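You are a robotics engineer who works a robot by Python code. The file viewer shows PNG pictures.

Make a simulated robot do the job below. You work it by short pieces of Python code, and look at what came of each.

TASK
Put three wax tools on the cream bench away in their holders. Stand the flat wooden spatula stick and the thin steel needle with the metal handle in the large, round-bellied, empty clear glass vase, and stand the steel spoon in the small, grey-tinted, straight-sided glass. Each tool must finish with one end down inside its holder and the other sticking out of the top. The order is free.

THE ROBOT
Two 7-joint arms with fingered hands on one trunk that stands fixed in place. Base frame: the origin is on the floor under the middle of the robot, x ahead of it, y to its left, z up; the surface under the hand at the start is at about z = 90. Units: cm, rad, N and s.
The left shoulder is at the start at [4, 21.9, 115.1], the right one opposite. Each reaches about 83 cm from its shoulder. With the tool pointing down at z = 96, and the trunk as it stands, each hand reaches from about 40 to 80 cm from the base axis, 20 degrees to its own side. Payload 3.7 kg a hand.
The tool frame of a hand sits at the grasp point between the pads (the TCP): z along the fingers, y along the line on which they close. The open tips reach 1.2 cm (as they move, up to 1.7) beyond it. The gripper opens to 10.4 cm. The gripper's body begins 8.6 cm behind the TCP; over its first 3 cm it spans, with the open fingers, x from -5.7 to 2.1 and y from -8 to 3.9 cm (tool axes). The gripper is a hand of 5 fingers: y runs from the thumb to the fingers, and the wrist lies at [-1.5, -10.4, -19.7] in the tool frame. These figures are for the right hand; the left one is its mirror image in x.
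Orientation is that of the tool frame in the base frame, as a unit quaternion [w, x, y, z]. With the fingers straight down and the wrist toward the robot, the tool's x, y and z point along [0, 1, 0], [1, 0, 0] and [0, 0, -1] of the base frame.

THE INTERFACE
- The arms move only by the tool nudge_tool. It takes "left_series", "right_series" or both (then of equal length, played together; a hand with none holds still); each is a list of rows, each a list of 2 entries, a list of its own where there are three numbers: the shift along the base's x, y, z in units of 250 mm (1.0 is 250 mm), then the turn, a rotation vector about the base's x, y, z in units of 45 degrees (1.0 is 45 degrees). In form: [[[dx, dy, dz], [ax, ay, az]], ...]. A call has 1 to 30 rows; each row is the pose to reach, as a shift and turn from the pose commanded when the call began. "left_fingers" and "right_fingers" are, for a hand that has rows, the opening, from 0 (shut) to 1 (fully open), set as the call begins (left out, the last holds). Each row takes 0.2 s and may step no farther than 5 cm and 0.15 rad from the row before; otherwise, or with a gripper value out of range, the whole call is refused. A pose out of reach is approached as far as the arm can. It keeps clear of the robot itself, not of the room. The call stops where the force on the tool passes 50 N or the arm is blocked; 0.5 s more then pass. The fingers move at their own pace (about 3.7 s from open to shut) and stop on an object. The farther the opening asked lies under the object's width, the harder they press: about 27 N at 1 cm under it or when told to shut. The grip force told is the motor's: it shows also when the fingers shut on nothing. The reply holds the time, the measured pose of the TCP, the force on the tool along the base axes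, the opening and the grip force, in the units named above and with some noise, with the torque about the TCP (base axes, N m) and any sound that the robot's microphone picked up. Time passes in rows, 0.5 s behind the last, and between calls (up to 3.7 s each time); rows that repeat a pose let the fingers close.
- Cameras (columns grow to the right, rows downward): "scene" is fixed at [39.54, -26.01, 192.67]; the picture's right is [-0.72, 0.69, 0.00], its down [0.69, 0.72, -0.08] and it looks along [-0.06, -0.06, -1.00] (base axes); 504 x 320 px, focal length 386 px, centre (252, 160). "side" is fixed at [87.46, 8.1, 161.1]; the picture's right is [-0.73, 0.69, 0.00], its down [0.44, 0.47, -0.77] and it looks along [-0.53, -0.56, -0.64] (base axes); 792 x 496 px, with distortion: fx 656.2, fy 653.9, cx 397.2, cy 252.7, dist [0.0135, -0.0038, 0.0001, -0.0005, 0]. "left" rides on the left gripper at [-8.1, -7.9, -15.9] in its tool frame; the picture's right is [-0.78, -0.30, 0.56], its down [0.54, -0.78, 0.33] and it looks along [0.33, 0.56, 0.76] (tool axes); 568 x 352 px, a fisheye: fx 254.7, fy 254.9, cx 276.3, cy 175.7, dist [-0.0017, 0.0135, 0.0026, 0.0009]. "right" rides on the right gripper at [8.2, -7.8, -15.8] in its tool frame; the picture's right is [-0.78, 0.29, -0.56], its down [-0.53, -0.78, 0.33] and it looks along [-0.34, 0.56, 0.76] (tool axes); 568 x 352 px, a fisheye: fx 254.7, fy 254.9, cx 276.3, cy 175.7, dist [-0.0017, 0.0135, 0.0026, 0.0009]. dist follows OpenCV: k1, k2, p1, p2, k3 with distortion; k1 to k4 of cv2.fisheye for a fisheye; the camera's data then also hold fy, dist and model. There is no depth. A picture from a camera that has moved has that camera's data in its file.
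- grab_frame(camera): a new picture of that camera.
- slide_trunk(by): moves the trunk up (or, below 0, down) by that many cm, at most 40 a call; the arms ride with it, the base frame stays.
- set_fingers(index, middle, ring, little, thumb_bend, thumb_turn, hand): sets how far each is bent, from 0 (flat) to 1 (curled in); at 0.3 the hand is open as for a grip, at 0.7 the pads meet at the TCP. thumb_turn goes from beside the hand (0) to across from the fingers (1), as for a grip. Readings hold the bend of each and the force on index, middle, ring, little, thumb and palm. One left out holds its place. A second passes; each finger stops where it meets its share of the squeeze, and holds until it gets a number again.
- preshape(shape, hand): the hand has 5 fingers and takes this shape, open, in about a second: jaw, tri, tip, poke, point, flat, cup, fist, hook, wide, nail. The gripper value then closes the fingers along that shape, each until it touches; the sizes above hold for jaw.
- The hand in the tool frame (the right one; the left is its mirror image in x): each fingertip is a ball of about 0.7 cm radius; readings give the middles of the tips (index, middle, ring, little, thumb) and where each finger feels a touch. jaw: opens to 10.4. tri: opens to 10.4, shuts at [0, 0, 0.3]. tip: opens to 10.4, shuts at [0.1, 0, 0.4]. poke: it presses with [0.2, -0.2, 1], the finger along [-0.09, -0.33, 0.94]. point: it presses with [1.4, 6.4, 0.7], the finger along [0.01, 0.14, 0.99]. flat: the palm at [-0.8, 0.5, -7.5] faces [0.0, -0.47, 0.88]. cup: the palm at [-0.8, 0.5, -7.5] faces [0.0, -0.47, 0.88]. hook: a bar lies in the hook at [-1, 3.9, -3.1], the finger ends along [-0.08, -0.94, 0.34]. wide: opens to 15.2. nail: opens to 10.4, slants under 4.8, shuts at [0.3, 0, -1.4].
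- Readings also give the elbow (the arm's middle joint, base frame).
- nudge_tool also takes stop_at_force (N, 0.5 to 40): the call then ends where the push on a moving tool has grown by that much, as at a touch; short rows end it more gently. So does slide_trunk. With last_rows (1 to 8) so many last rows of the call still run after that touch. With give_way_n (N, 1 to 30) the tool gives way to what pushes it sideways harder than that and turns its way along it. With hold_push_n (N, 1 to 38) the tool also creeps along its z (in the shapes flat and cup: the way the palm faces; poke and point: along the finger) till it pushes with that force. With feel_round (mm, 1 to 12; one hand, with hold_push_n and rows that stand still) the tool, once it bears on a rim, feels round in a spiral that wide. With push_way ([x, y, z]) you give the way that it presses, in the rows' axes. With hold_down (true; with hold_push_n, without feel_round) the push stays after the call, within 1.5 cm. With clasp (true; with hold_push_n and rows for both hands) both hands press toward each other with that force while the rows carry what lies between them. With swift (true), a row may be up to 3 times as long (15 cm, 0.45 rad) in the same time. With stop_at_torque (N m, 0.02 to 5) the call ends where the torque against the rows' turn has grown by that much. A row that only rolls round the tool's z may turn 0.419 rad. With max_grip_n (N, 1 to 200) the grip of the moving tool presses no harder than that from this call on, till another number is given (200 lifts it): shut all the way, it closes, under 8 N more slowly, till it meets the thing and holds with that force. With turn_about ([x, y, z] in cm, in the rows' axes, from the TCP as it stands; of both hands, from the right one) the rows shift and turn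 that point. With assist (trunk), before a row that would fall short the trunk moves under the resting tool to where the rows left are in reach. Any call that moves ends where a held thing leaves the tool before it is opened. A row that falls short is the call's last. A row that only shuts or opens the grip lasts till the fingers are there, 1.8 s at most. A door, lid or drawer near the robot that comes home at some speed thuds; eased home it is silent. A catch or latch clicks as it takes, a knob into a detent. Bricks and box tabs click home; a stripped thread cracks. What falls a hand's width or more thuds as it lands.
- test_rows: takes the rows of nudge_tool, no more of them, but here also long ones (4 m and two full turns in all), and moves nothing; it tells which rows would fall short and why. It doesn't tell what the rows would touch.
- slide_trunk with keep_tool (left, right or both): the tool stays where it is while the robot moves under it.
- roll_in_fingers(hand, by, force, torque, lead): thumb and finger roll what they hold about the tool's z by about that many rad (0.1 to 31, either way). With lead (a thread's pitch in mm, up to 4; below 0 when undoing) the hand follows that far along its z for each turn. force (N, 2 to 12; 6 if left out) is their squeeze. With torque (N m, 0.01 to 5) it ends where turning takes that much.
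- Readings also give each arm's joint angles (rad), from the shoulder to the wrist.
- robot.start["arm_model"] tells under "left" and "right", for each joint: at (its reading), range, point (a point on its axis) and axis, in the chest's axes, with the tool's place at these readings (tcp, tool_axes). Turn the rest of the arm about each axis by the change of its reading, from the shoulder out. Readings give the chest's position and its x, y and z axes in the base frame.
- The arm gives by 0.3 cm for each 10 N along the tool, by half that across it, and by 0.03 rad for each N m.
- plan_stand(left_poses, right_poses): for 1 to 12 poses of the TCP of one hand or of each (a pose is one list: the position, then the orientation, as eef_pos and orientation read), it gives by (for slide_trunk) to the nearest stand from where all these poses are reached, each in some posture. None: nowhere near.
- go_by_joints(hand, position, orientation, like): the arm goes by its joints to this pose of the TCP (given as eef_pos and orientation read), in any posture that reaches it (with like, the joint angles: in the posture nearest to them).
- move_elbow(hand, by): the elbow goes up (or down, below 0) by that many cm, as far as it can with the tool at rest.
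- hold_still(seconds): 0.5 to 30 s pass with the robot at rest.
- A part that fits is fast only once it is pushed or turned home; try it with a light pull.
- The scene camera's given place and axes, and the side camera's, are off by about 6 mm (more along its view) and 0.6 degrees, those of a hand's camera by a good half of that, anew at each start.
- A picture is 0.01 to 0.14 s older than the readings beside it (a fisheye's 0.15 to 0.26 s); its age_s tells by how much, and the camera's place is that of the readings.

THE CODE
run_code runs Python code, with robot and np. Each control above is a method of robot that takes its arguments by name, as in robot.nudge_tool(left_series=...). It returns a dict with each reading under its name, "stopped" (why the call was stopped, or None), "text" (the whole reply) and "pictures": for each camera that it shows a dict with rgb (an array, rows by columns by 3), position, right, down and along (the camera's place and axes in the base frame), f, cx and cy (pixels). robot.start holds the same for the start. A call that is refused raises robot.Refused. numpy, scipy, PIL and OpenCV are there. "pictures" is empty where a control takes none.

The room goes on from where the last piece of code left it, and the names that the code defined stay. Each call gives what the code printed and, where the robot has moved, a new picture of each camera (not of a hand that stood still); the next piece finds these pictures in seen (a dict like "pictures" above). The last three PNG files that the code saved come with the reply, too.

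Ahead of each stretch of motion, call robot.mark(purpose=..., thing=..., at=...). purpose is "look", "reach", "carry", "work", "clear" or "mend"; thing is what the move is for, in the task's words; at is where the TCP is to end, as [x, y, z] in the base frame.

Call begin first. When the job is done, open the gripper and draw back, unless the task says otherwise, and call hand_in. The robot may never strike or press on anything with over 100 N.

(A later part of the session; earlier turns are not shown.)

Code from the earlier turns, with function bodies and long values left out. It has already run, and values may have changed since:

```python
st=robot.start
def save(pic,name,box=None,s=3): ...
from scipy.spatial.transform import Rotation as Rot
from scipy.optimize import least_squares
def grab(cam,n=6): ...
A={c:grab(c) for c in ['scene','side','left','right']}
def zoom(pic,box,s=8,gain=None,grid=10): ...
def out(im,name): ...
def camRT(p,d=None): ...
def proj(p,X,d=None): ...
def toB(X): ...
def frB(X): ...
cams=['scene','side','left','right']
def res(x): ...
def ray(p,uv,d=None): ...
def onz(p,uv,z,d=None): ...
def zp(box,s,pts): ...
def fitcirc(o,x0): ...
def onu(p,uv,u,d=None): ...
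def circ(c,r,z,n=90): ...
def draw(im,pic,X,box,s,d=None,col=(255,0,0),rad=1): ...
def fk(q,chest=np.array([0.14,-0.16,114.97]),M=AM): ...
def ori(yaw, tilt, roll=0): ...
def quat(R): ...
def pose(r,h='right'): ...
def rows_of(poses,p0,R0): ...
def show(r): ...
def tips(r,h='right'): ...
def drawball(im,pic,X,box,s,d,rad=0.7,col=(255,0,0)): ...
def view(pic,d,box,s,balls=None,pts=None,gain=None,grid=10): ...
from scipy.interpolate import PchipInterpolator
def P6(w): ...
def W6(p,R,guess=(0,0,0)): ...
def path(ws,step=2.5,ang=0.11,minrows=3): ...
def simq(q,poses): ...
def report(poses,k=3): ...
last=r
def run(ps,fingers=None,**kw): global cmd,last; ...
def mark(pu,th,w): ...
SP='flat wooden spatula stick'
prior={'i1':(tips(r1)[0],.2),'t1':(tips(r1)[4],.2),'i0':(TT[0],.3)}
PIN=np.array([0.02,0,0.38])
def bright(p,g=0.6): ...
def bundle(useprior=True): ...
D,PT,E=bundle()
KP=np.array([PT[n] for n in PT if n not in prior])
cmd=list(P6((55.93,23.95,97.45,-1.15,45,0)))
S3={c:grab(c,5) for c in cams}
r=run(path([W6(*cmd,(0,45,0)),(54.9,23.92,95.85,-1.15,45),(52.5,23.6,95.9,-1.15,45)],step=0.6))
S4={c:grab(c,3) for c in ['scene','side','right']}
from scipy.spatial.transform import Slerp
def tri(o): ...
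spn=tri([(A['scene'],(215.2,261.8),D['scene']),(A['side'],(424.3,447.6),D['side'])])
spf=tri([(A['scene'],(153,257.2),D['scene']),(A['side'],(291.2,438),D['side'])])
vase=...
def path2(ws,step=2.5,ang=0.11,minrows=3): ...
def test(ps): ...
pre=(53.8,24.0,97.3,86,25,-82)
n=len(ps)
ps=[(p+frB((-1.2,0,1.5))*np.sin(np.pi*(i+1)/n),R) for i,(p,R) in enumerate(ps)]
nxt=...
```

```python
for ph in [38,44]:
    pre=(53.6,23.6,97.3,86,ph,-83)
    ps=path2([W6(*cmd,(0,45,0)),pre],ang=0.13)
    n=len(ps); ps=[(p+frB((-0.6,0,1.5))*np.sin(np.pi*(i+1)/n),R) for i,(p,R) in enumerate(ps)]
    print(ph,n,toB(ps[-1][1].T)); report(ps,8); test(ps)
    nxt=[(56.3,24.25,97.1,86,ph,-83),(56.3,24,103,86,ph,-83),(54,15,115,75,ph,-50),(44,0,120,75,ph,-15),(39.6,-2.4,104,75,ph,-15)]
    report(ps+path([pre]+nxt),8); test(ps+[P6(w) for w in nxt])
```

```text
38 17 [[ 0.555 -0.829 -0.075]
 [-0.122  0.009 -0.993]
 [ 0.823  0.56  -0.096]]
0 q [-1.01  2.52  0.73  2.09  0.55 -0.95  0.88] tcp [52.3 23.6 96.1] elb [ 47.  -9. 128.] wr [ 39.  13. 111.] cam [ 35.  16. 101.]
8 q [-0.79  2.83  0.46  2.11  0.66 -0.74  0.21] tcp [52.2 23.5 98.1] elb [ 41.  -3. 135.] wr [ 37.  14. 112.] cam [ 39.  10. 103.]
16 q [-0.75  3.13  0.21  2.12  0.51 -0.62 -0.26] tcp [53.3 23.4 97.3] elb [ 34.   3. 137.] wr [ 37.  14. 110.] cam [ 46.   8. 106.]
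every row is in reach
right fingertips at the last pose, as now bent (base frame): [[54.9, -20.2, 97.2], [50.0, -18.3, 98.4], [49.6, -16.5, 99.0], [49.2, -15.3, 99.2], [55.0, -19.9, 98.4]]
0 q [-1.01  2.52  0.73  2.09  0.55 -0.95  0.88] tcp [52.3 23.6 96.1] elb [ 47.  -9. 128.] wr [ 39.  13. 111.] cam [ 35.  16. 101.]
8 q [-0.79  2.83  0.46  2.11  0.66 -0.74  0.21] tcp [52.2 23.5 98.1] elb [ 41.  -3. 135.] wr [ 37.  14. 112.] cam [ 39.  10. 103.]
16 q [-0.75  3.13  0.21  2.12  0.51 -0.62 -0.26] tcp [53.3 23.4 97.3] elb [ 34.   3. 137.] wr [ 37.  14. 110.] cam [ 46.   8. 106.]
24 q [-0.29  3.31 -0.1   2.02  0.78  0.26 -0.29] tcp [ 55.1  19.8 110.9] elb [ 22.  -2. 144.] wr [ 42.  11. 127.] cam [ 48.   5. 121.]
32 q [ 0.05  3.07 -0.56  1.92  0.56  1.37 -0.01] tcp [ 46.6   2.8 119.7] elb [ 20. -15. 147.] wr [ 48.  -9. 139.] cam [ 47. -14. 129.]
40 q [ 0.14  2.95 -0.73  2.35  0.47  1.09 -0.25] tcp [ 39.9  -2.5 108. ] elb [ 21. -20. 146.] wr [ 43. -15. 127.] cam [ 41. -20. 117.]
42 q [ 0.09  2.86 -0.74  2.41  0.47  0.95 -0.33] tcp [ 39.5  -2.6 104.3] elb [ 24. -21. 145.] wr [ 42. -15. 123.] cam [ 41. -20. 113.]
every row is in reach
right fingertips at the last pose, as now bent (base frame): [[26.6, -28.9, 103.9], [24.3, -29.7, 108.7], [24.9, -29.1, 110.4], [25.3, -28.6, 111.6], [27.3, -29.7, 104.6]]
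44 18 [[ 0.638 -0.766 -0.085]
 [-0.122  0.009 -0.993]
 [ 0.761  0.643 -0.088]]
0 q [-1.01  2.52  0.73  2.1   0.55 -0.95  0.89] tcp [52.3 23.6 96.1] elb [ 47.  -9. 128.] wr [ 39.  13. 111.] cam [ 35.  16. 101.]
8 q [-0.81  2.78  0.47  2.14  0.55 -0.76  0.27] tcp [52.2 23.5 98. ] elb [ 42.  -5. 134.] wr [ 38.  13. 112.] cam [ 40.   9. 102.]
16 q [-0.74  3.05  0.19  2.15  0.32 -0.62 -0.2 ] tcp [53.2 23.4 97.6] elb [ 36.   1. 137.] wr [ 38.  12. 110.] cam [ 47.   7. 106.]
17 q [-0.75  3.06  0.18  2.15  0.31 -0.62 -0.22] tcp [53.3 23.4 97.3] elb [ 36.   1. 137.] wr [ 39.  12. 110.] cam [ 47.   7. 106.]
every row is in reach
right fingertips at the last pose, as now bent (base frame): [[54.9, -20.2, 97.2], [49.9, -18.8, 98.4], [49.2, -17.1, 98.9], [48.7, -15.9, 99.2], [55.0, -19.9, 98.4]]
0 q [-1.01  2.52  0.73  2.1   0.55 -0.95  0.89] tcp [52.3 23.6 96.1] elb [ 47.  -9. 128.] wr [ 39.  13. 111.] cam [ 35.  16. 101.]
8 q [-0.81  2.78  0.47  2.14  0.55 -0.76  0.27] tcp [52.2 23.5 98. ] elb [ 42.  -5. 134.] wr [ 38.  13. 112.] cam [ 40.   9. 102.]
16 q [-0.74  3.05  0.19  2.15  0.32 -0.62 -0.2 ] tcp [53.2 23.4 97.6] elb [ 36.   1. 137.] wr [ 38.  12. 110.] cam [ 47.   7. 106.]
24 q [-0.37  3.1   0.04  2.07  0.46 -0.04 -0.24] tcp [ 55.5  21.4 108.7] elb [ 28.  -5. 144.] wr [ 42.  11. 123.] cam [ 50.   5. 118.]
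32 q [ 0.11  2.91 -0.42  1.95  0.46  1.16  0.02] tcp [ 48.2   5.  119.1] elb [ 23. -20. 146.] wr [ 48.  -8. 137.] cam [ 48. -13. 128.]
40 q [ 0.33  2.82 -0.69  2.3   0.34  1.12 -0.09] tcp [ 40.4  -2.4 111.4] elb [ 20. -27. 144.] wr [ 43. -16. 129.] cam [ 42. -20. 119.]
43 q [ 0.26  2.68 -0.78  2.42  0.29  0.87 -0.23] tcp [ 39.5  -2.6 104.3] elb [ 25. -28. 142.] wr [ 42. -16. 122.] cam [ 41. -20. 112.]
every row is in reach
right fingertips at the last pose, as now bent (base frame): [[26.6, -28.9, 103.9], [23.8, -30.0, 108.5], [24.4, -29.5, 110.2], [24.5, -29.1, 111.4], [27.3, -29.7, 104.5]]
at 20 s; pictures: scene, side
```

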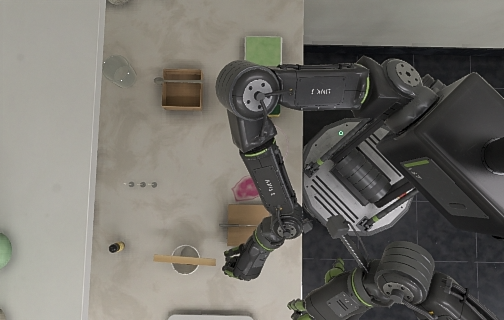

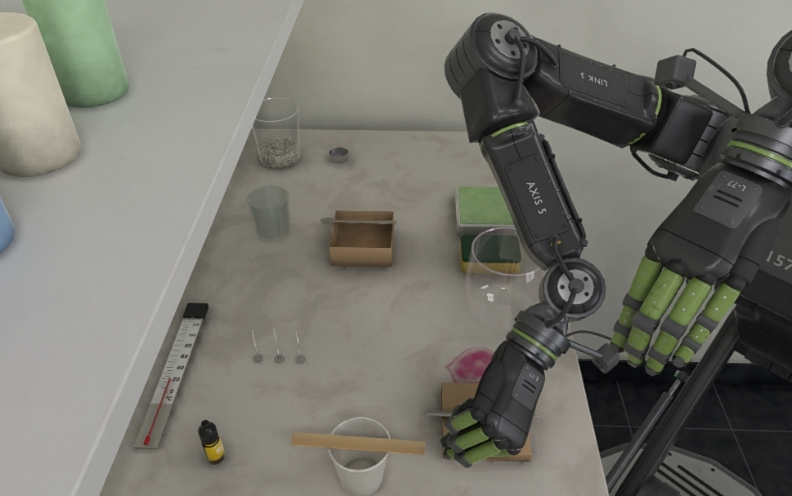

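```python
ph=40
pre=(53.7,23.6,97.15,86,ph,-83)
mark('mend',SP,(56.3,24.25,97.1,86,ph,-83))
ps=path2([W6(*cmd,(0,45,0)),pre],ang=0.13)
n=len(ps); ps=[(p+frB((-0.6,0,1.5))*np.sin(np.pi*(i+1)/n),R) for i,(p,R) in enumerate(ps)]
r=run(ps,2.6/10.4)
def snap(n=3): return {c:grab(c,n) for c in ['scene','side','right']}
S5=snap(); r5=r
KP=np.array([PT[n] for n in PT if n not in prior and not n.startswith('sp_')]+[spn,spf])
out(view(bright(S5['right']),D['right'],(200,150,335,300),7,tips(r)[[0,4]],KP),'a.png')
out(np.hstack([view(S5['scene'],D['scene'],(145,225,245,295),8,tips(r)[[0,4]],KP),view(S5['side'],D['side'],(340,384,520,496),5,tips(r)[[0,4]],KP)]),'c.png')
```

```text
W [ 53.593  23.568  97.353  85.731  40.626 -83.022] target [ 53.701  23.6    97.15   86.     40.    -83.   ]
stopped None B [53.277 23.358 97.39 ] z [ 0.8    0.593 -0.092] y [-0.121  0.009 -0.993]
time_s: 24.7
right_eef_pos: [54.63, -19.99, 97.39]
right_orientation: [0.465, -0.466, 0.573, -0.487]
right_force: [0.7, -0.2, -0.4]
right_ft_torque: [0.01, 0.0, -0.01]
right_opening: 2.41
right_grasp_force: 0.0
right_shape: tip
right_bend: [0.58, 0.93, 0.95, 0.96, 0.6, 1.0]
right_finger forces: [0.0, 0.0, 0.0, 0.0, 0.1, 0.1]
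right_fingertips: [[-0.04, 2.14, 0.46], [-0.88, -0.39, -4.76], [-2.47, -0.6, -5.61], [-3.67, -0.78, -6.14], [-0.02, -2.1, 0.34]]
right_joint angles: [-1.007, 2.566, 0.684, 2.142, 0.677, -0.99, -1.014]
right_elbow: [28.15, -38.15, 128.41]
right joints allow a turn about the tool's z of: [1.745, -0.175]
trunk travel left (down, up): [-38.7, 8.4]
chest position: [0.18, -0.11, 114.84]
at 25 s; pictures: scene, right, side, a.png, c.png
```

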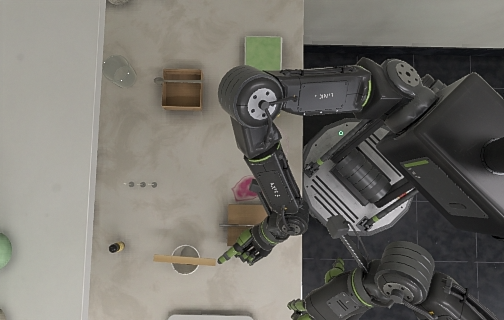

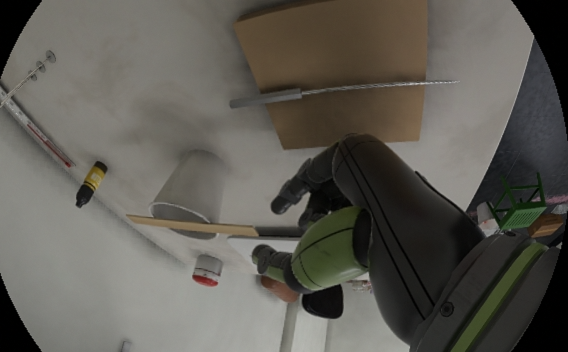

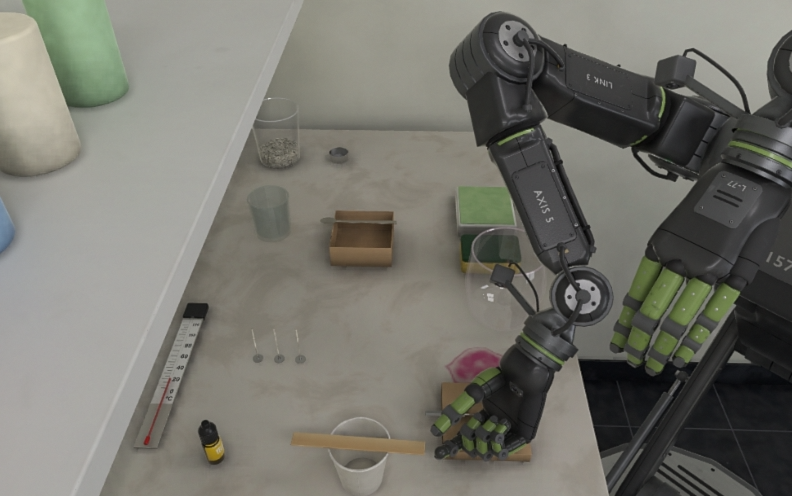

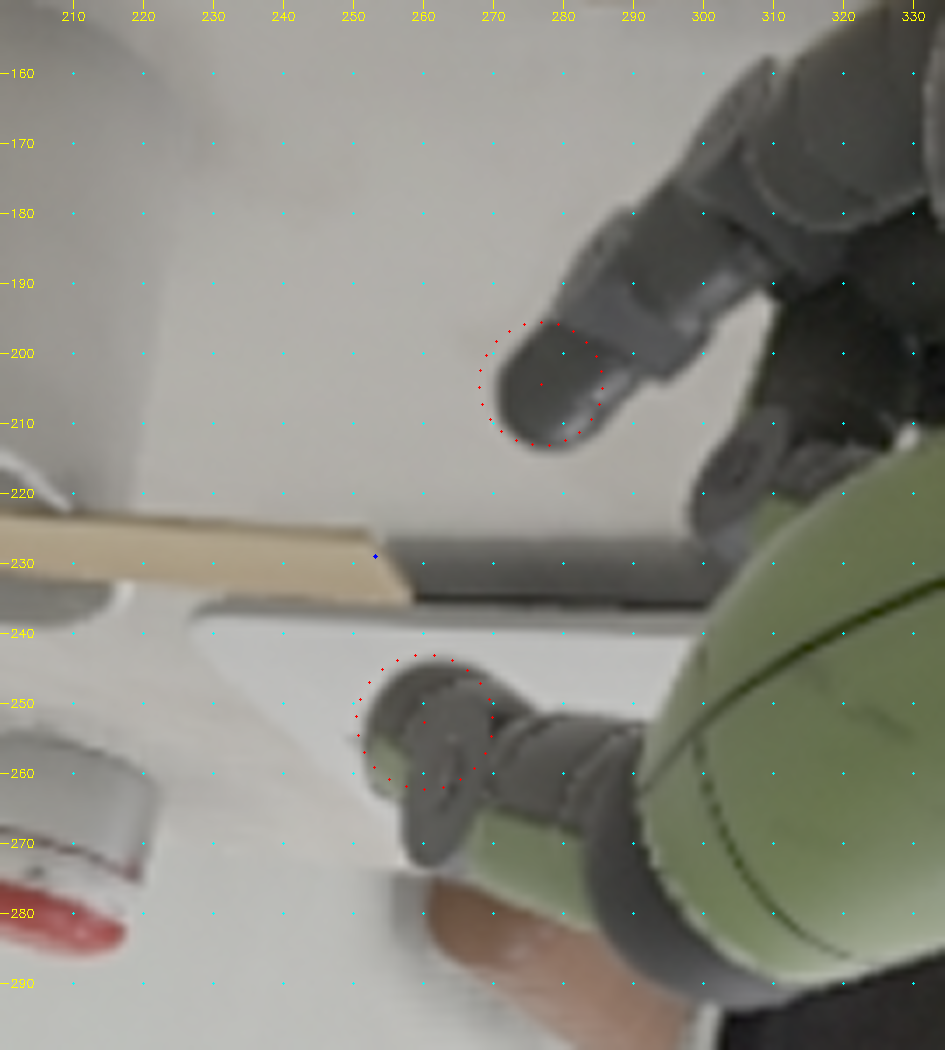

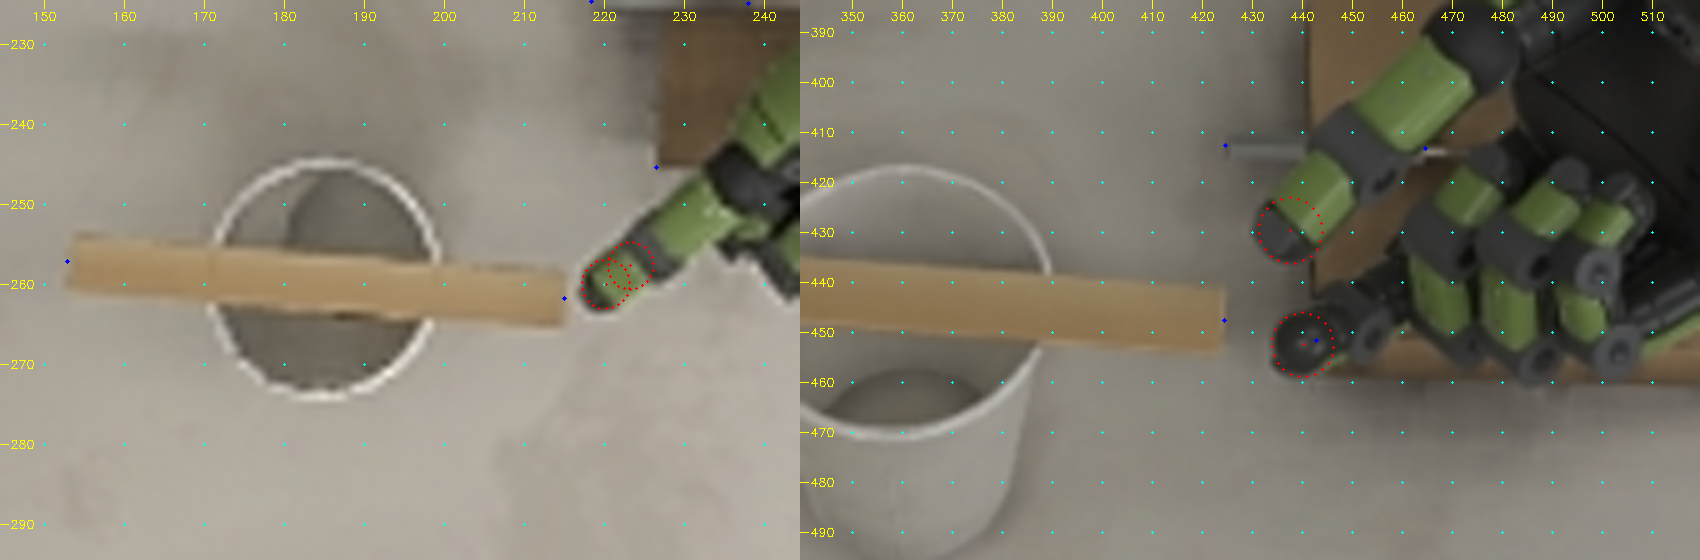

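```python
g=(56.35,24.35,97.08,86,ph,-83)
mark('reach',SP,g)
r=run(path([pre,g],step=1.0))
r=run([P6(g)]*6,0.0,max_grip_n=6)
S6=snap(); r6=r
out(view(bright(S6['right']),D['right'],(130,150,335,300),6,tips(r)[[0,4]],KP),'a.png')
out(np.hstack([view(S6['scene'],D['scene'],(145,225,245,295),8,tips(r)[[0,4]],KP),view(S6['side'],D['side'],(280,384,460,496),5,tips(r)[[0,4]],KP)]),'c.png')
```

```text
W [ 56.277  24.351  97.213  84.981  41.209 -82.865] target [ 56.351  24.35   97.08   86.     40.    -83.   ]
stopped None B [55.961 24.142 97.25 ] z [ 0.801  0.591 -0.093] y [-0.124  0.011 -0.992]
time_s: 26.0
right_eef_pos: [57.11, -21.28, 97.25]
right_orientation: [0.465, -0.465, 0.575, -0.487]
right_force: [0.2, 0.5, -1.0]
right_ft_torque: [0.0, -0.03, 0.01]
right_opening: 2.41
right_grasp_force: 0.1
right_shape: tip
right_bend: [0.58, 0.93, 0.95, 0.96, 0.6, 1.0]
right_finger forces: [0.1, 0.1, 0.1, 0.0, 0.0, 0.0]
right_fingertips: [[-0.04, 2.14, 0.46], [-0.88, -0.39, -4.76], [-2.47, -0.6, -5.61], [-3.67, -0.78, -6.14], [-0.02, -2.1, 0.34]]
right_joint angles: [-1.061, 2.508, 0.733, 2.056, 0.691, -0.953, -1.127]
right_elbow: [27.62, -39.53, 126.56]
right joints allow a turn about the tool's z of: [0.873, -0.175]
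trunk travel left (down, up): [-38.7, 8.4]
chest position: [0.31, -0.14, 115.08]
W [ 56.262  24.338  97.234  85.096  41.323 -83.026] target [ 56.351  24.35   97.08   86.     40.    -83.   ]
stopped None B [55.946 24.129 97.27 ] z [ 0.799  0.594 -0.091] y [-0.121  0.01  -0.993]
time_s: 28.4
right_eef_pos: [57.09, -21.28, 97.27]
right_orientation: [0.466, -0.466, 0.573, -0.487]
right_force: [-0.8, -0.8, 0.2]
right_mean force: [-0.23, 0.02, 0.18]
right_ft_torque: [0.01, 0.01, 0.01]
right_opening: 0.01
right_grasp_force: 5.7
right_shape: tip
right_bend: [0.7, 0.99, 1.0, 1.0, 0.7, 1.0]
right_finger forces: [6.1, 0.0, 0.1, 0.0, 6.0, 0.0]
right_fingertips: [[0.15, 0.47, 0.33], [-0.85, -0.31, -5.72], [-2.48, -0.58, -6.44], [-3.74, -0.64, -6.9], [0.03, -0.8, 0.33]]
right_touch: [[0.04, -0.06, 0.45], -, -, -, [0.1, -0.25, 0.26]]
right_joint angles: [-1.059, 2.508, 0.731, 2.056, 0.691, -0.953, -1.127]
right_elbow: [27.62, -39.53, 126.56]
right joints allow a turn about the tool's z of: [0.873, -0.175]
trunk travel left (down, up): [-38.7, 8.4]
chest position: [0.3, -0.14, 115.08]
at 28 s; pictures: scene, right, side, a.png, c.png
```

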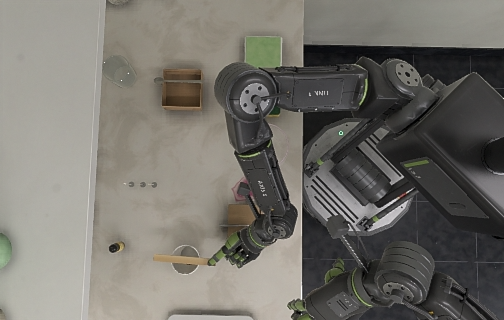

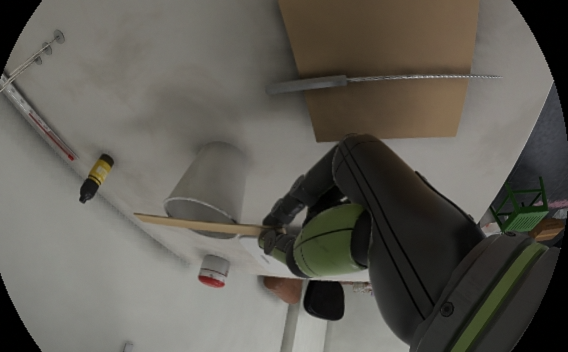

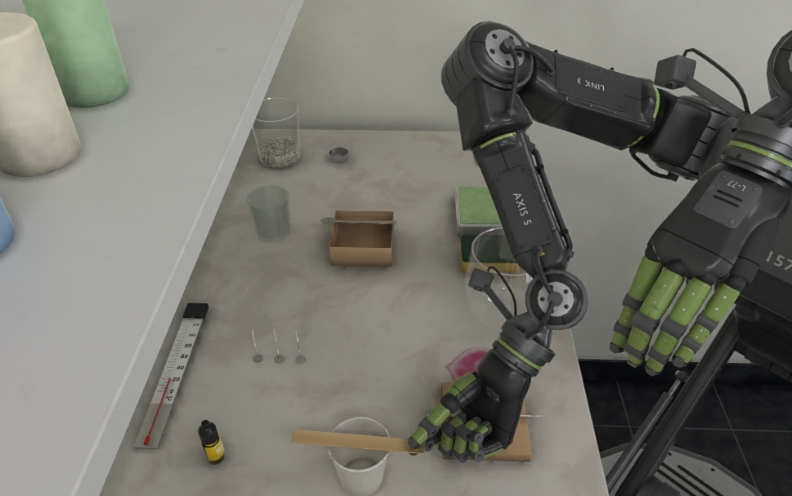

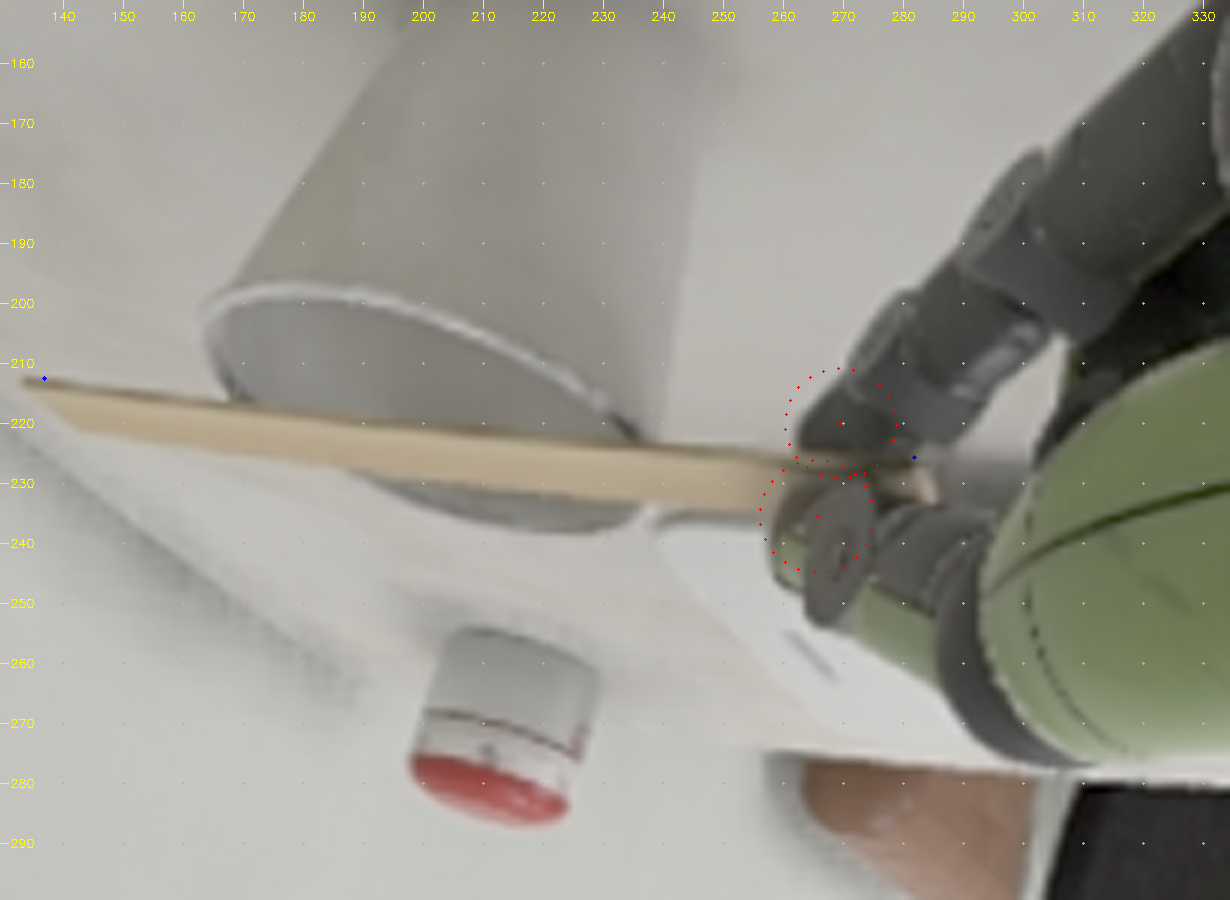

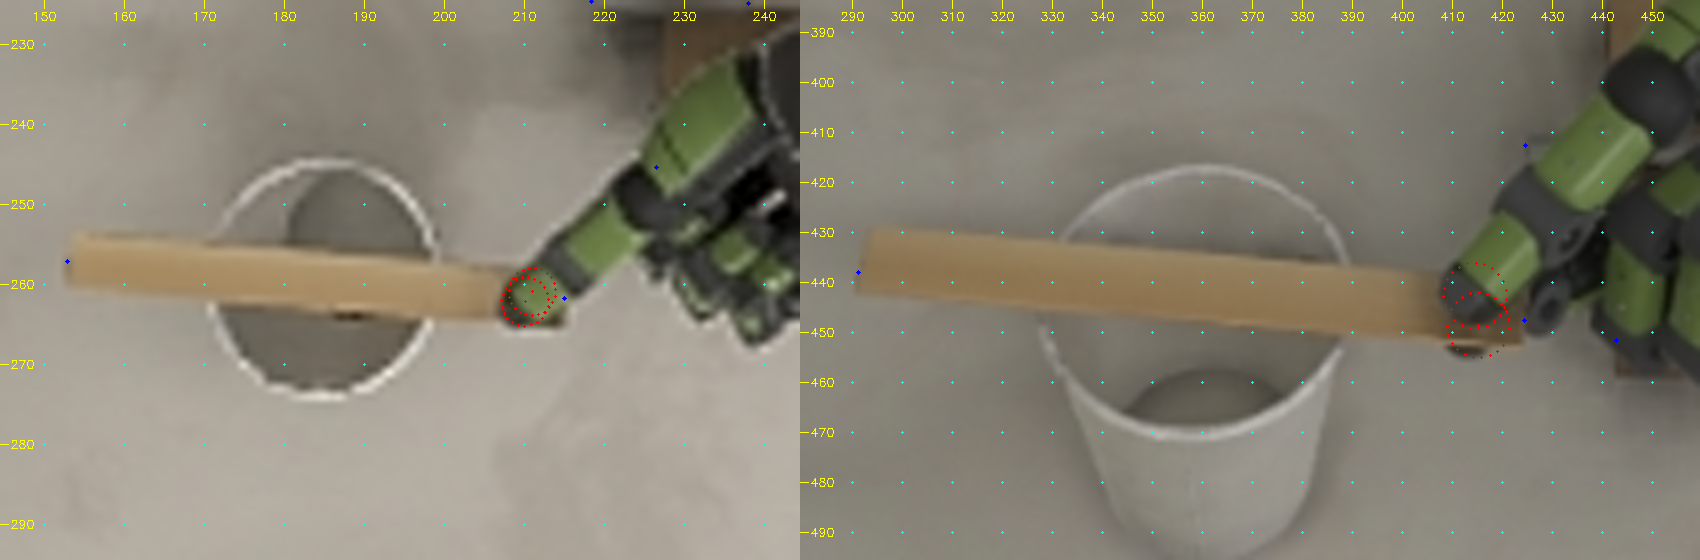

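```python
a_=tri([(A['scene'],(215.0,261.9),D['scene']),(A['side'],(424.3,446.2),D['side'])])
b_=tri([(A['scene'],(152.9,257.0),D['scene']),(A['side'],(291.6,435.6),D['side'])])
p,R=pose(r6); TOP=R.T@(a_-p); END=R.T@(b_-p); print(TOP,END)
VB=toB(vase[:3])
ws=[g,(56.3,23.3,101.5,86,40,-81),(54.5,11,112,80,40.5,-48),(44.5,-1.2,120.3,72,41,-6),(40.3,-2.4,118.6,72,41,-2)]
ps=path(ws,step=2.3,ang=0.09)
print(len(ps)); report(ps,4)
for p,R in ps: print(np.round(toB(p+R@END),1),end=' ')
test(ps+[P6((40.2,-2.4,104,72,41,-2))])
```

```text
tri [55.231 24.322 97.406] res [-0. -0.  0.  0.]
  tri [70.199 23.104 97.497] res [ 0.  0. -0. -0.]
[-0.588 -0.047 -0.469] [ 9.198 -1.96  10.761]
22
0 q [-1.04  2.5   0.73  2.05  0.72 -0.94 -1.15] tcp [56.  24.  97.9] elb [ 47. -10. 127.] wr [ 41.  14. 110.] cam [ 49.   8. 106.]
4 q [-0.76  2.37  0.7   2.11  1.12 -0.85 -1.42] tcp [ 55.8  20.8 104.9] elb [ 45. -16. 131.] wr [ 42.  10. 119.] cam [ 50.   5. 114.]
8 q [-0.46  2.08  0.71  2.07  1.8  -0.99 -1.9 ] tcp [ 54.7  13.2 110.5] elb [ 43. -26. 129.] wr [ 46.   3. 128.] cam [ 51.  -3. 121.]
12 q [-0.29  1.87  0.77  1.93  2.19 -1.32 -1.98] tcp [ 52.4   6.5 115.6] elb [ 42. -31. 125.] wr [ 50.  -5. 135.] cam [ 51. -10. 125.]
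16 q [-0.11  1.69  0.83  1.87  2.44 -1.58 -1.75] tcp [ 47.3   0.5 119.9] elb [ 41. -34. 120.] wr [ 50. -13. 138.] cam [ 48. -17. 128.]
20 q [-0.01  1.47  0.91  2.04  2.52 -1.64 -1.46] tcp [ 40.9  -2.5 119.3] elb [ 41. -35. 113.] wr [ 47. -17. 136.] cam [ 43. -21. 126.]
21 q [-0.01  1.44  0.92  2.07  2.52 -1.65 -1.44] tcp [ 40.2  -2.6 118.9] elb [ 41. -35. 113.] wr [ 46. -17. 135.] cam [ 42. -21. 126.]
[70.3 22.9 98.1] [70.3 22.6 99.5] [ 70.2  22.  101.2] [ 70.1  21.  102.4] [ 69.9  19.5 103.2] [ 69.5  17.6 103.7] [ 69.   15.5 103.9] [ 68.2  13.3 104. ] [ 67.3  11.2 104. ] [ 66.3   9.4 104.1] [ 65.1   7.7 104.3] [ 63.6   6.1 104.6] [ 61.7   4.4 105. ] [ 59.5   2.9 105.3] [ 57.1   1.5 105.8] [ 54.6   0.2 106.2] [ 52.1  -0.9 106.5] [ 49.7  -1.8 106.7] [ 47.5  -2.4 106.7] [ 45.1  -2.9 106. ] [ 43.4  -3.2 105.2] [ 42.6  -3.3 104.8] every row is in reach
right fingertips at the last pose, as now bent (base frame): [[27.0, -29.1, 104.0], [24.4, -31.1, 109.3], [25.2, -31.0, 111.0], [25.7, -30.7, 112.1], [27.6, -30.1, 104.3]]
at 28 s; pictures: scene, side
```

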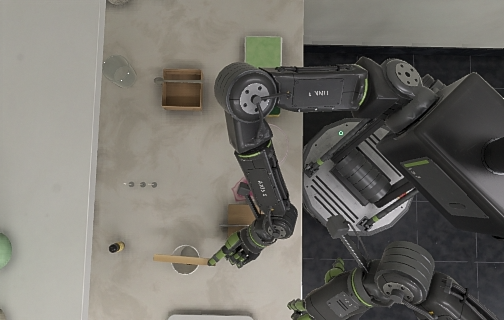

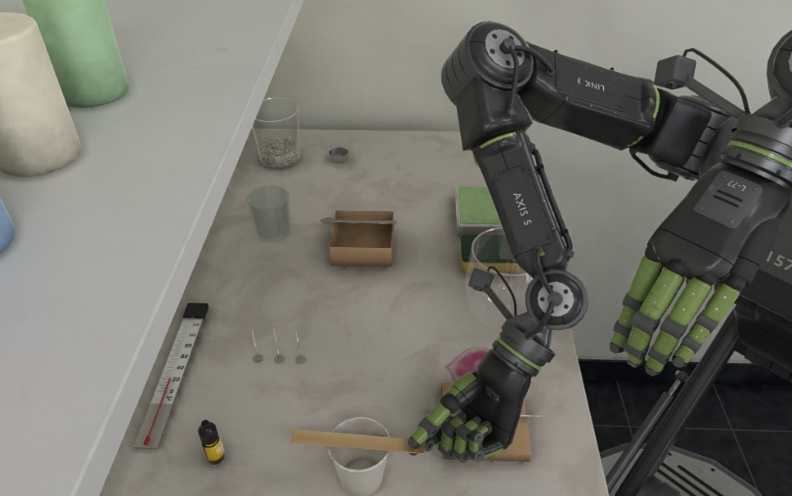

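```python
mark('carry',SP,(40.2,-2.4,104.2,72,41,-2))
r=run(ps)
S7=snap(); r7=r; p,R=pose(r); XX=np.array([p+R@TOP,p+R@END])
out(view(bright(S7['right']),D['right'],(60,130,335,330),5,tips(r)[[0,4]],np.vstack([XX,circ(vase,vase[3],vase[2],30)])),'a.png')
out(view(S7['side'],D['side'],(440,110,580,340),5,tips(r)[[0,4]],XX),'c.png')
```

```text
W [ 40.249  -2.401 118.691  71.978  41.298  -2.01 ] target [ 40.301  -2.4   118.6    72.     41.     -2.   ]
stopped None B [ 40.167  -2.622 118.99 ] z [ 0.229  0.619 -0.751] y [-0.95   0.309 -0.035]
time_s: 33.2
right_eef_pos: [27.19, -29.68, 118.99]
right_orientation: [0.346, -0.234, 0.906, 0.07]
right_force: [1.6, -0.1, -0.4]
right_ft_torque: [0.0, 0.02, -0.02]
right_opening: 0.01
right_grasp_force: 5.9
right_shape: tip
right_bend: [0.7, 1.0, 1.0, 1.0, 0.7, 1.0]
right_finger forces: [6.2, 0.1, 0.1, 0.1, 6.2, 0.0]
right_fingertips: [[0.15, 0.47, 0.33], [-0.81, -0.21, -5.89], [-2.57, -0.31, -6.51], [-3.67, -0.54, -7.23], [0.13, -0.83, 0.32]]
right_touch: [[0.07, 0.04, 0.44], -, -, -, [0.11, -0.23, 0.36]]
right_joint angles: [0.007, 1.457, 0.915, 2.075, 2.522, -1.63, -1.428]
right_elbow: [5.01, -53.53, 113.04]
right joints allow a turn about the tool's z of: [1.571, -2.094]
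trunk travel left (down, up): [-38.7, 8.4]
chest position: [0.12, -0.28, 114.89]
at 33 s; pictures: scene, right, side, a.png, c.png
```

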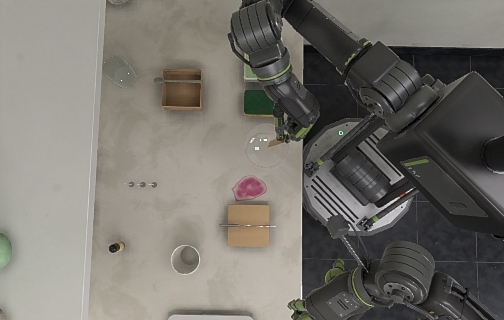

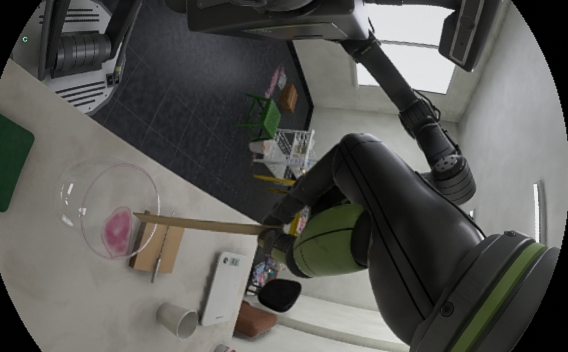

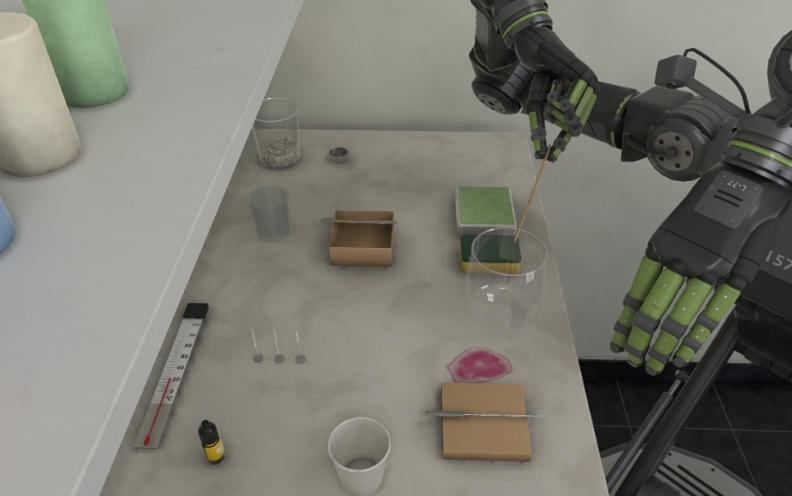

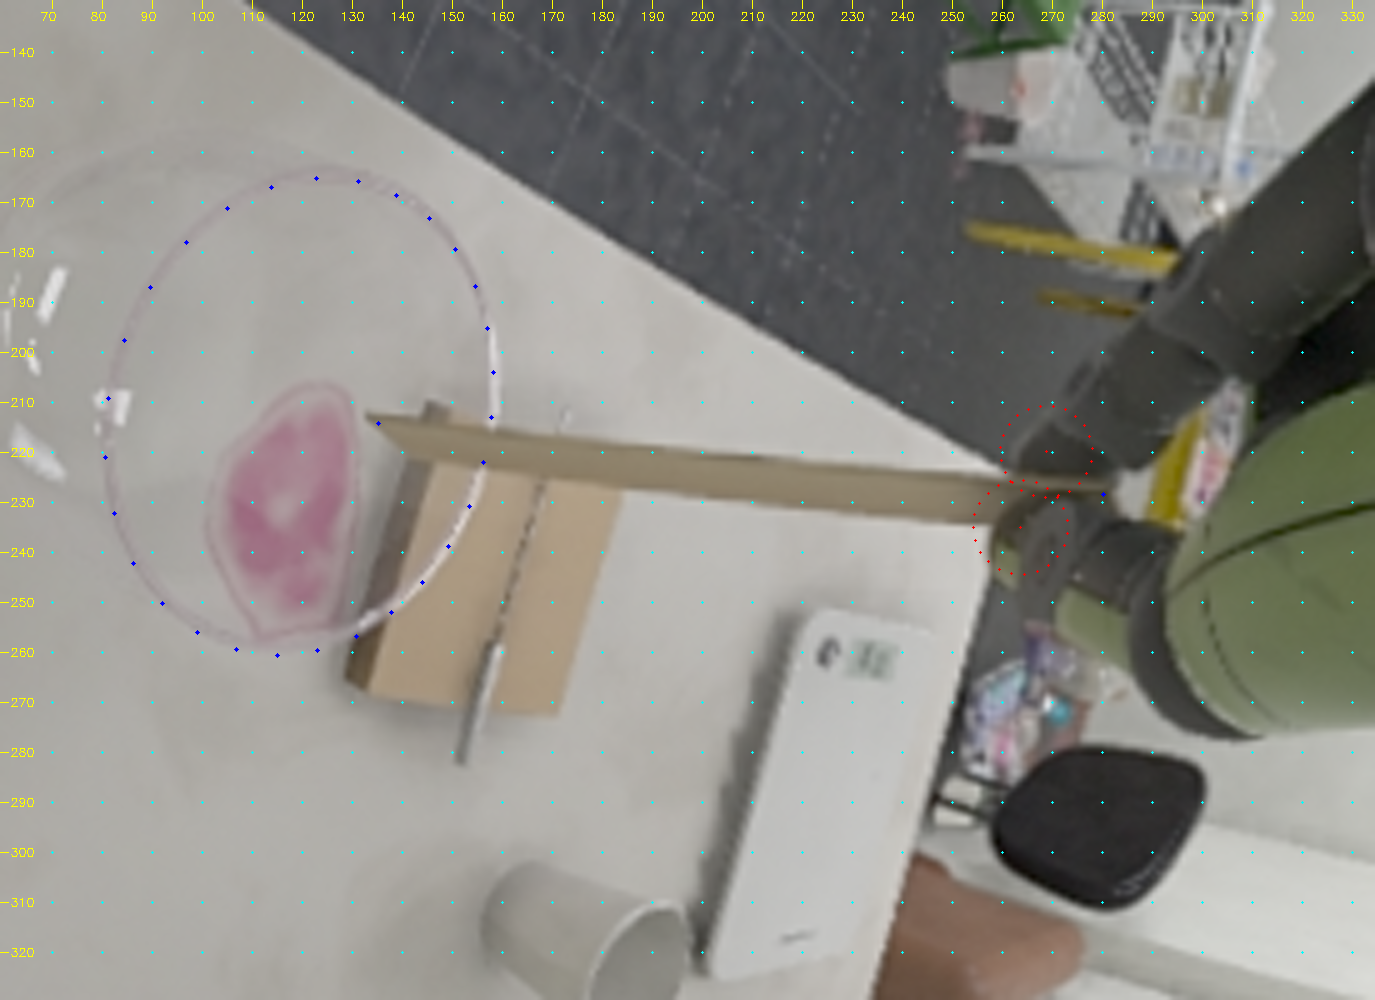

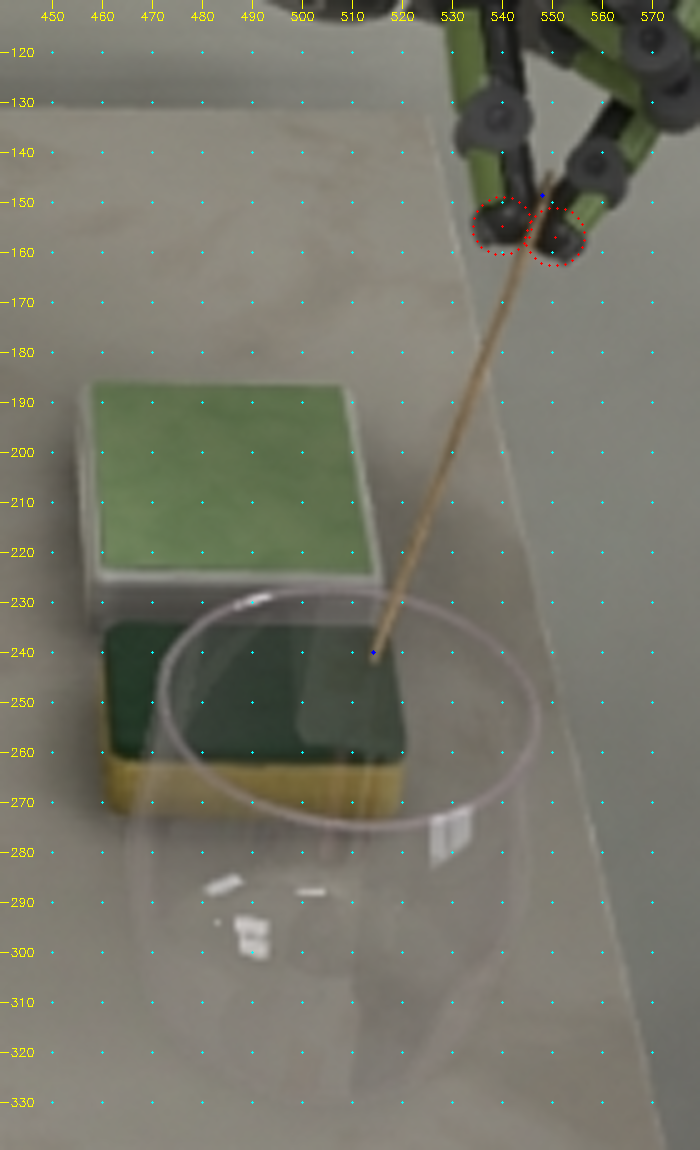

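```python
w0=W6(*cmd,(72,41,-2)); w1=(40.05,-2.32,105.4,72,41,-1)
ps=path([w0,w1],step=2.0); report(ps,4)
q=simq(last['right_joint angles'],ps)[-1]
assert fk(q)[2][3][2]>105
r=run(ps)
ps=[P6((40.05,-2.32,z,72,41,-1)) for z in np.arange(105.25,103.85,-0.14)]
r=run(ps,stop_at_force=1.2)
S8=snap(); r8=r; p,R=pose(r); XX=np.array([p+R@TOP,p+R@END]); print(toB(XX))
out(view(bright(S8['right']),D['right'],(90,130,335,330),5,tips(r)[[0,4]],np.vstack([XX,circ(vase,vase[3],vase[2],30)])),'a.png')
out(view(S8['side'],D['side'],(440,200,580,340),6,tips(r)[[0,4]],XX),'c.png')
```

```text
0 q [-0.    1.42  0.91  2.08  2.5  -1.65 -1.44] tcp [ 40.2  -2.6 118.3] elb [ 41. -35. 112.] wr [ 46. -17. 134.] cam [ 42. -21. 125.]
4 q [-0.07  1.2   0.9   2.22  2.36 -1.69 -1.47] tcp [ 40.1  -2.6 111.4] elb [ 39. -34. 105.] wr [ 46. -17. 127.] cam [ 42. -21. 118.]
8 q [-0.15  1.02  0.88  2.29  2.23 -1.73 -1.55] tcp [ 40.   -2.5 105.7] elb [ 37. -34. 100.] wr [ 46. -17. 122.] cam [ 42. -21. 112.]
Traceback (most recent call last):
  File "code26", line 5, in <module>
    assert fk(q)[2][3][2]>105
           ^^^^^^^^^^^^^^^^^^
AssertionError
at 33 s; pictures: none, as the robot has not moved
```

```python
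r=robot.move_elbow(hand='right',by=13); last=r; show(r)
ps=path([w0,w1],step=2.0); report(ps,4)
q=simq(last['right_joint angles'],ps)[-1]
assert fk(q)[2][3][2]>108
r=run(ps)
ps=[P6((40.05,-2.32,z,72,41,-1)) for z in np.arange(105.25,103.85,-0.14)]
r=run(ps,stop_at_force=1.2)
S8=snap(); r8=r; p,R=pose(r); XX=np.array([p+R@TOP,p+R@END]); print(toB(XX))
out(view(bright(S8['right']),D['right'],(90,130,335,330),5,tips(r)[[0,4]],np.vstack([XX,circ(vase,vase[3],vase[2],30)])),'a.png')
out(view(S8['side'],D['side'],(440,200,580,340),6,tips(r)[[0,4]],XX),'c.png')
```

```text
stopped None B [ 40.152  -2.622 119.03 ] z [ 0.229  0.619 -0.751] y [-0.95   0.309 -0.035]
time_s: 34.8
right_eef_pos: [27.18, -29.67, 119.03]
right_orientation: [0.346, -0.234, 0.906, 0.07]
right_force: [-0.1, -0.2, 0.5]
right_ft_torque: [0.0, -0.01, 0.02]
right_opening: 0.01
right_grasp_force: 5.6
right_shape: tip
right_bend: [0.68, 1.0, 1.0, 1.0, 0.7, 1.0]
right_finger forces: [6.1, 0.0, 0.0, 0.0, 6.2, 0.0]
right_fingertips: [[0.07, 0.61, 0.47], [-0.81, -0.21, -5.89], [-2.57, -0.31, -6.51], [-3.67, -0.54, -7.23], [0.13, -0.83, 0.32]]
right_touch: [[0.02, -0.03, 0.38], -, -, -, [0.13, -0.2, 0.45]]
right_joint angles: [-0.707, 1.482, 1.573, 2.077, 2.56, -1.583, -1.496]
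right_elbow: [3.47, -53.9, 114.66]
right hand out of reach, approached as far as the arm can: row 1
trunk travel left (down, up): [-38.7, 8.4]
chest position: [0.16, -0.23, 115.03]
0 q [-0.72  1.46  1.56  2.08  2.55 -1.59 -1.52] tcp [ 40.2  -2.6 118.3] elb [ 39. -37. 114.] wr [ 46. -17. 134.] cam [ 42. -21. 125.]
4 q [-0.8   1.3   1.45  2.22  2.46 -1.51 -1.66] tcp [ 40.1  -2.6 111.4] elb [ 36. -39. 110.] wr [ 46. -17. 127.] cam [ 42. -21. 118.]
8 q [-0.86  1.19  1.32  2.29  2.36 -1.44 -1.8 ] tcp [ 40.   -2.5 105.7] elb [ 34. -40. 108.] wr [ 46. -17. 122.] cam [ 42. -21. 112.]
W [ 39.884  -2.33  105.57   71.98   40.938  -0.911] target [ 40.051  -2.32  105.4    72.     41.     -1.   ]
stopped None B [ 39.807  -2.551 105.87 ] z [ 0.214  0.619 -0.755] y [-0.951  0.309 -0.016]
time_s: 36.9
right_eef_pos: [26.98, -29.38, 105.87]
right_orientation: [0.341, -0.231, 0.908, 0.078]
right_force: [0.4, 0.7, -0.1]
right_ft_torque: [-0.02, -0.08, 0.0]
right_opening: 0.01
right_grasp_force: 6.4
right_shape: tip
right_bend: [0.68, 1.0, 1.0, 1.0, 0.7, 1.0]
right_finger forces: [6.0, 0.1, 0.0, 0.1, 6.0, 0.0]
right_fingertips: [[0.07, 0.61, 0.47], [-0.81, -0.21, -5.89], [-2.57, -0.31, -6.51], [-3.67, -0.54, -7.23], [0.13, -0.83, 0.32]]
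right_touch: [[0.05, -0.04, 0.37], -, -, -, [0.14, -0.22, 0.34]]
right_joint angles: [-0.789, 1.187, 1.278, 2.299, 2.353, -1.457, -1.754]
right_elbow: [-2.83, -52.13, 107.7]
right joints allow a turn about the tool's z of: [1.047, -1.571]
trunk travel left (down, up): [-38.8, 8.3]
chest position: [0.14, -0.23, 115.03]
cmd reset to measured
W [ 39.786  -2.341 104.41   71.865  41.053  -0.898] target [ 40.051  -2.32  103.85   72.     41.     -1.   ]
stopped stopped in row 11 (right hand): the force on the tool changed by as much as was asked; the commanded pose now lies on the row's line, as far along as the tool got B [ 39.708  -2.563 104.71 ] z [ 0.216  0.62  -0.754] y [-0.95   0.311 -0.016]
time_s: 39.5
right_eef_pos: [26.9, -29.32, 104.71]
right_orientation: [0.342, -0.23, 0.908, 0.078]
right_force: [-0.7, 0.3, 0.5]
right_ft_torque: [-0.01, -0.01, 0.01]
right_opening: 0.01
right_grasp_force: 5.9
right_shape: tip
right_bend: [0.68, 1.0, 1.0, 1.0, 0.7, 1.0]
right_finger forces: [6.0, 0.1, 0.1, 0.0, 6.1, 0.0]
right_fingertips: [[0.07, 0.61, 0.47], [-0.81, -0.21, -5.89], [-2.57, -0.31, -6.51], [-3.67, -0.54, -7.23], [-0.03, -0.8, 0.28]]
right_touch: [[0.04, -0.03, 0.35], -, -, -, [0.06, -0.24, 0.25]]
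right_joint angles: [-0.794, 1.161, 1.244, 2.311, 2.327, -1.449, -1.782]
right_elbow: [-3.26, -51.99, 106.93]
right joints allow a turn about the tool's z of: [1.047, -1.396]
trunk travel left (down, up): [-38.8, 8.3]
chest position: [0.14, -0.22, 115.03]
stopped in row 11 (right hand): the force on the tool changed by as much as was asked; the commanded pose now lies on the row's line, as far along as the tool got
[[ 39.783  -2.445 105.451]
 [ 41.822  -3.117  90.587]]
at 40 s; pictures: scene, right, side, a.png, c.png
```

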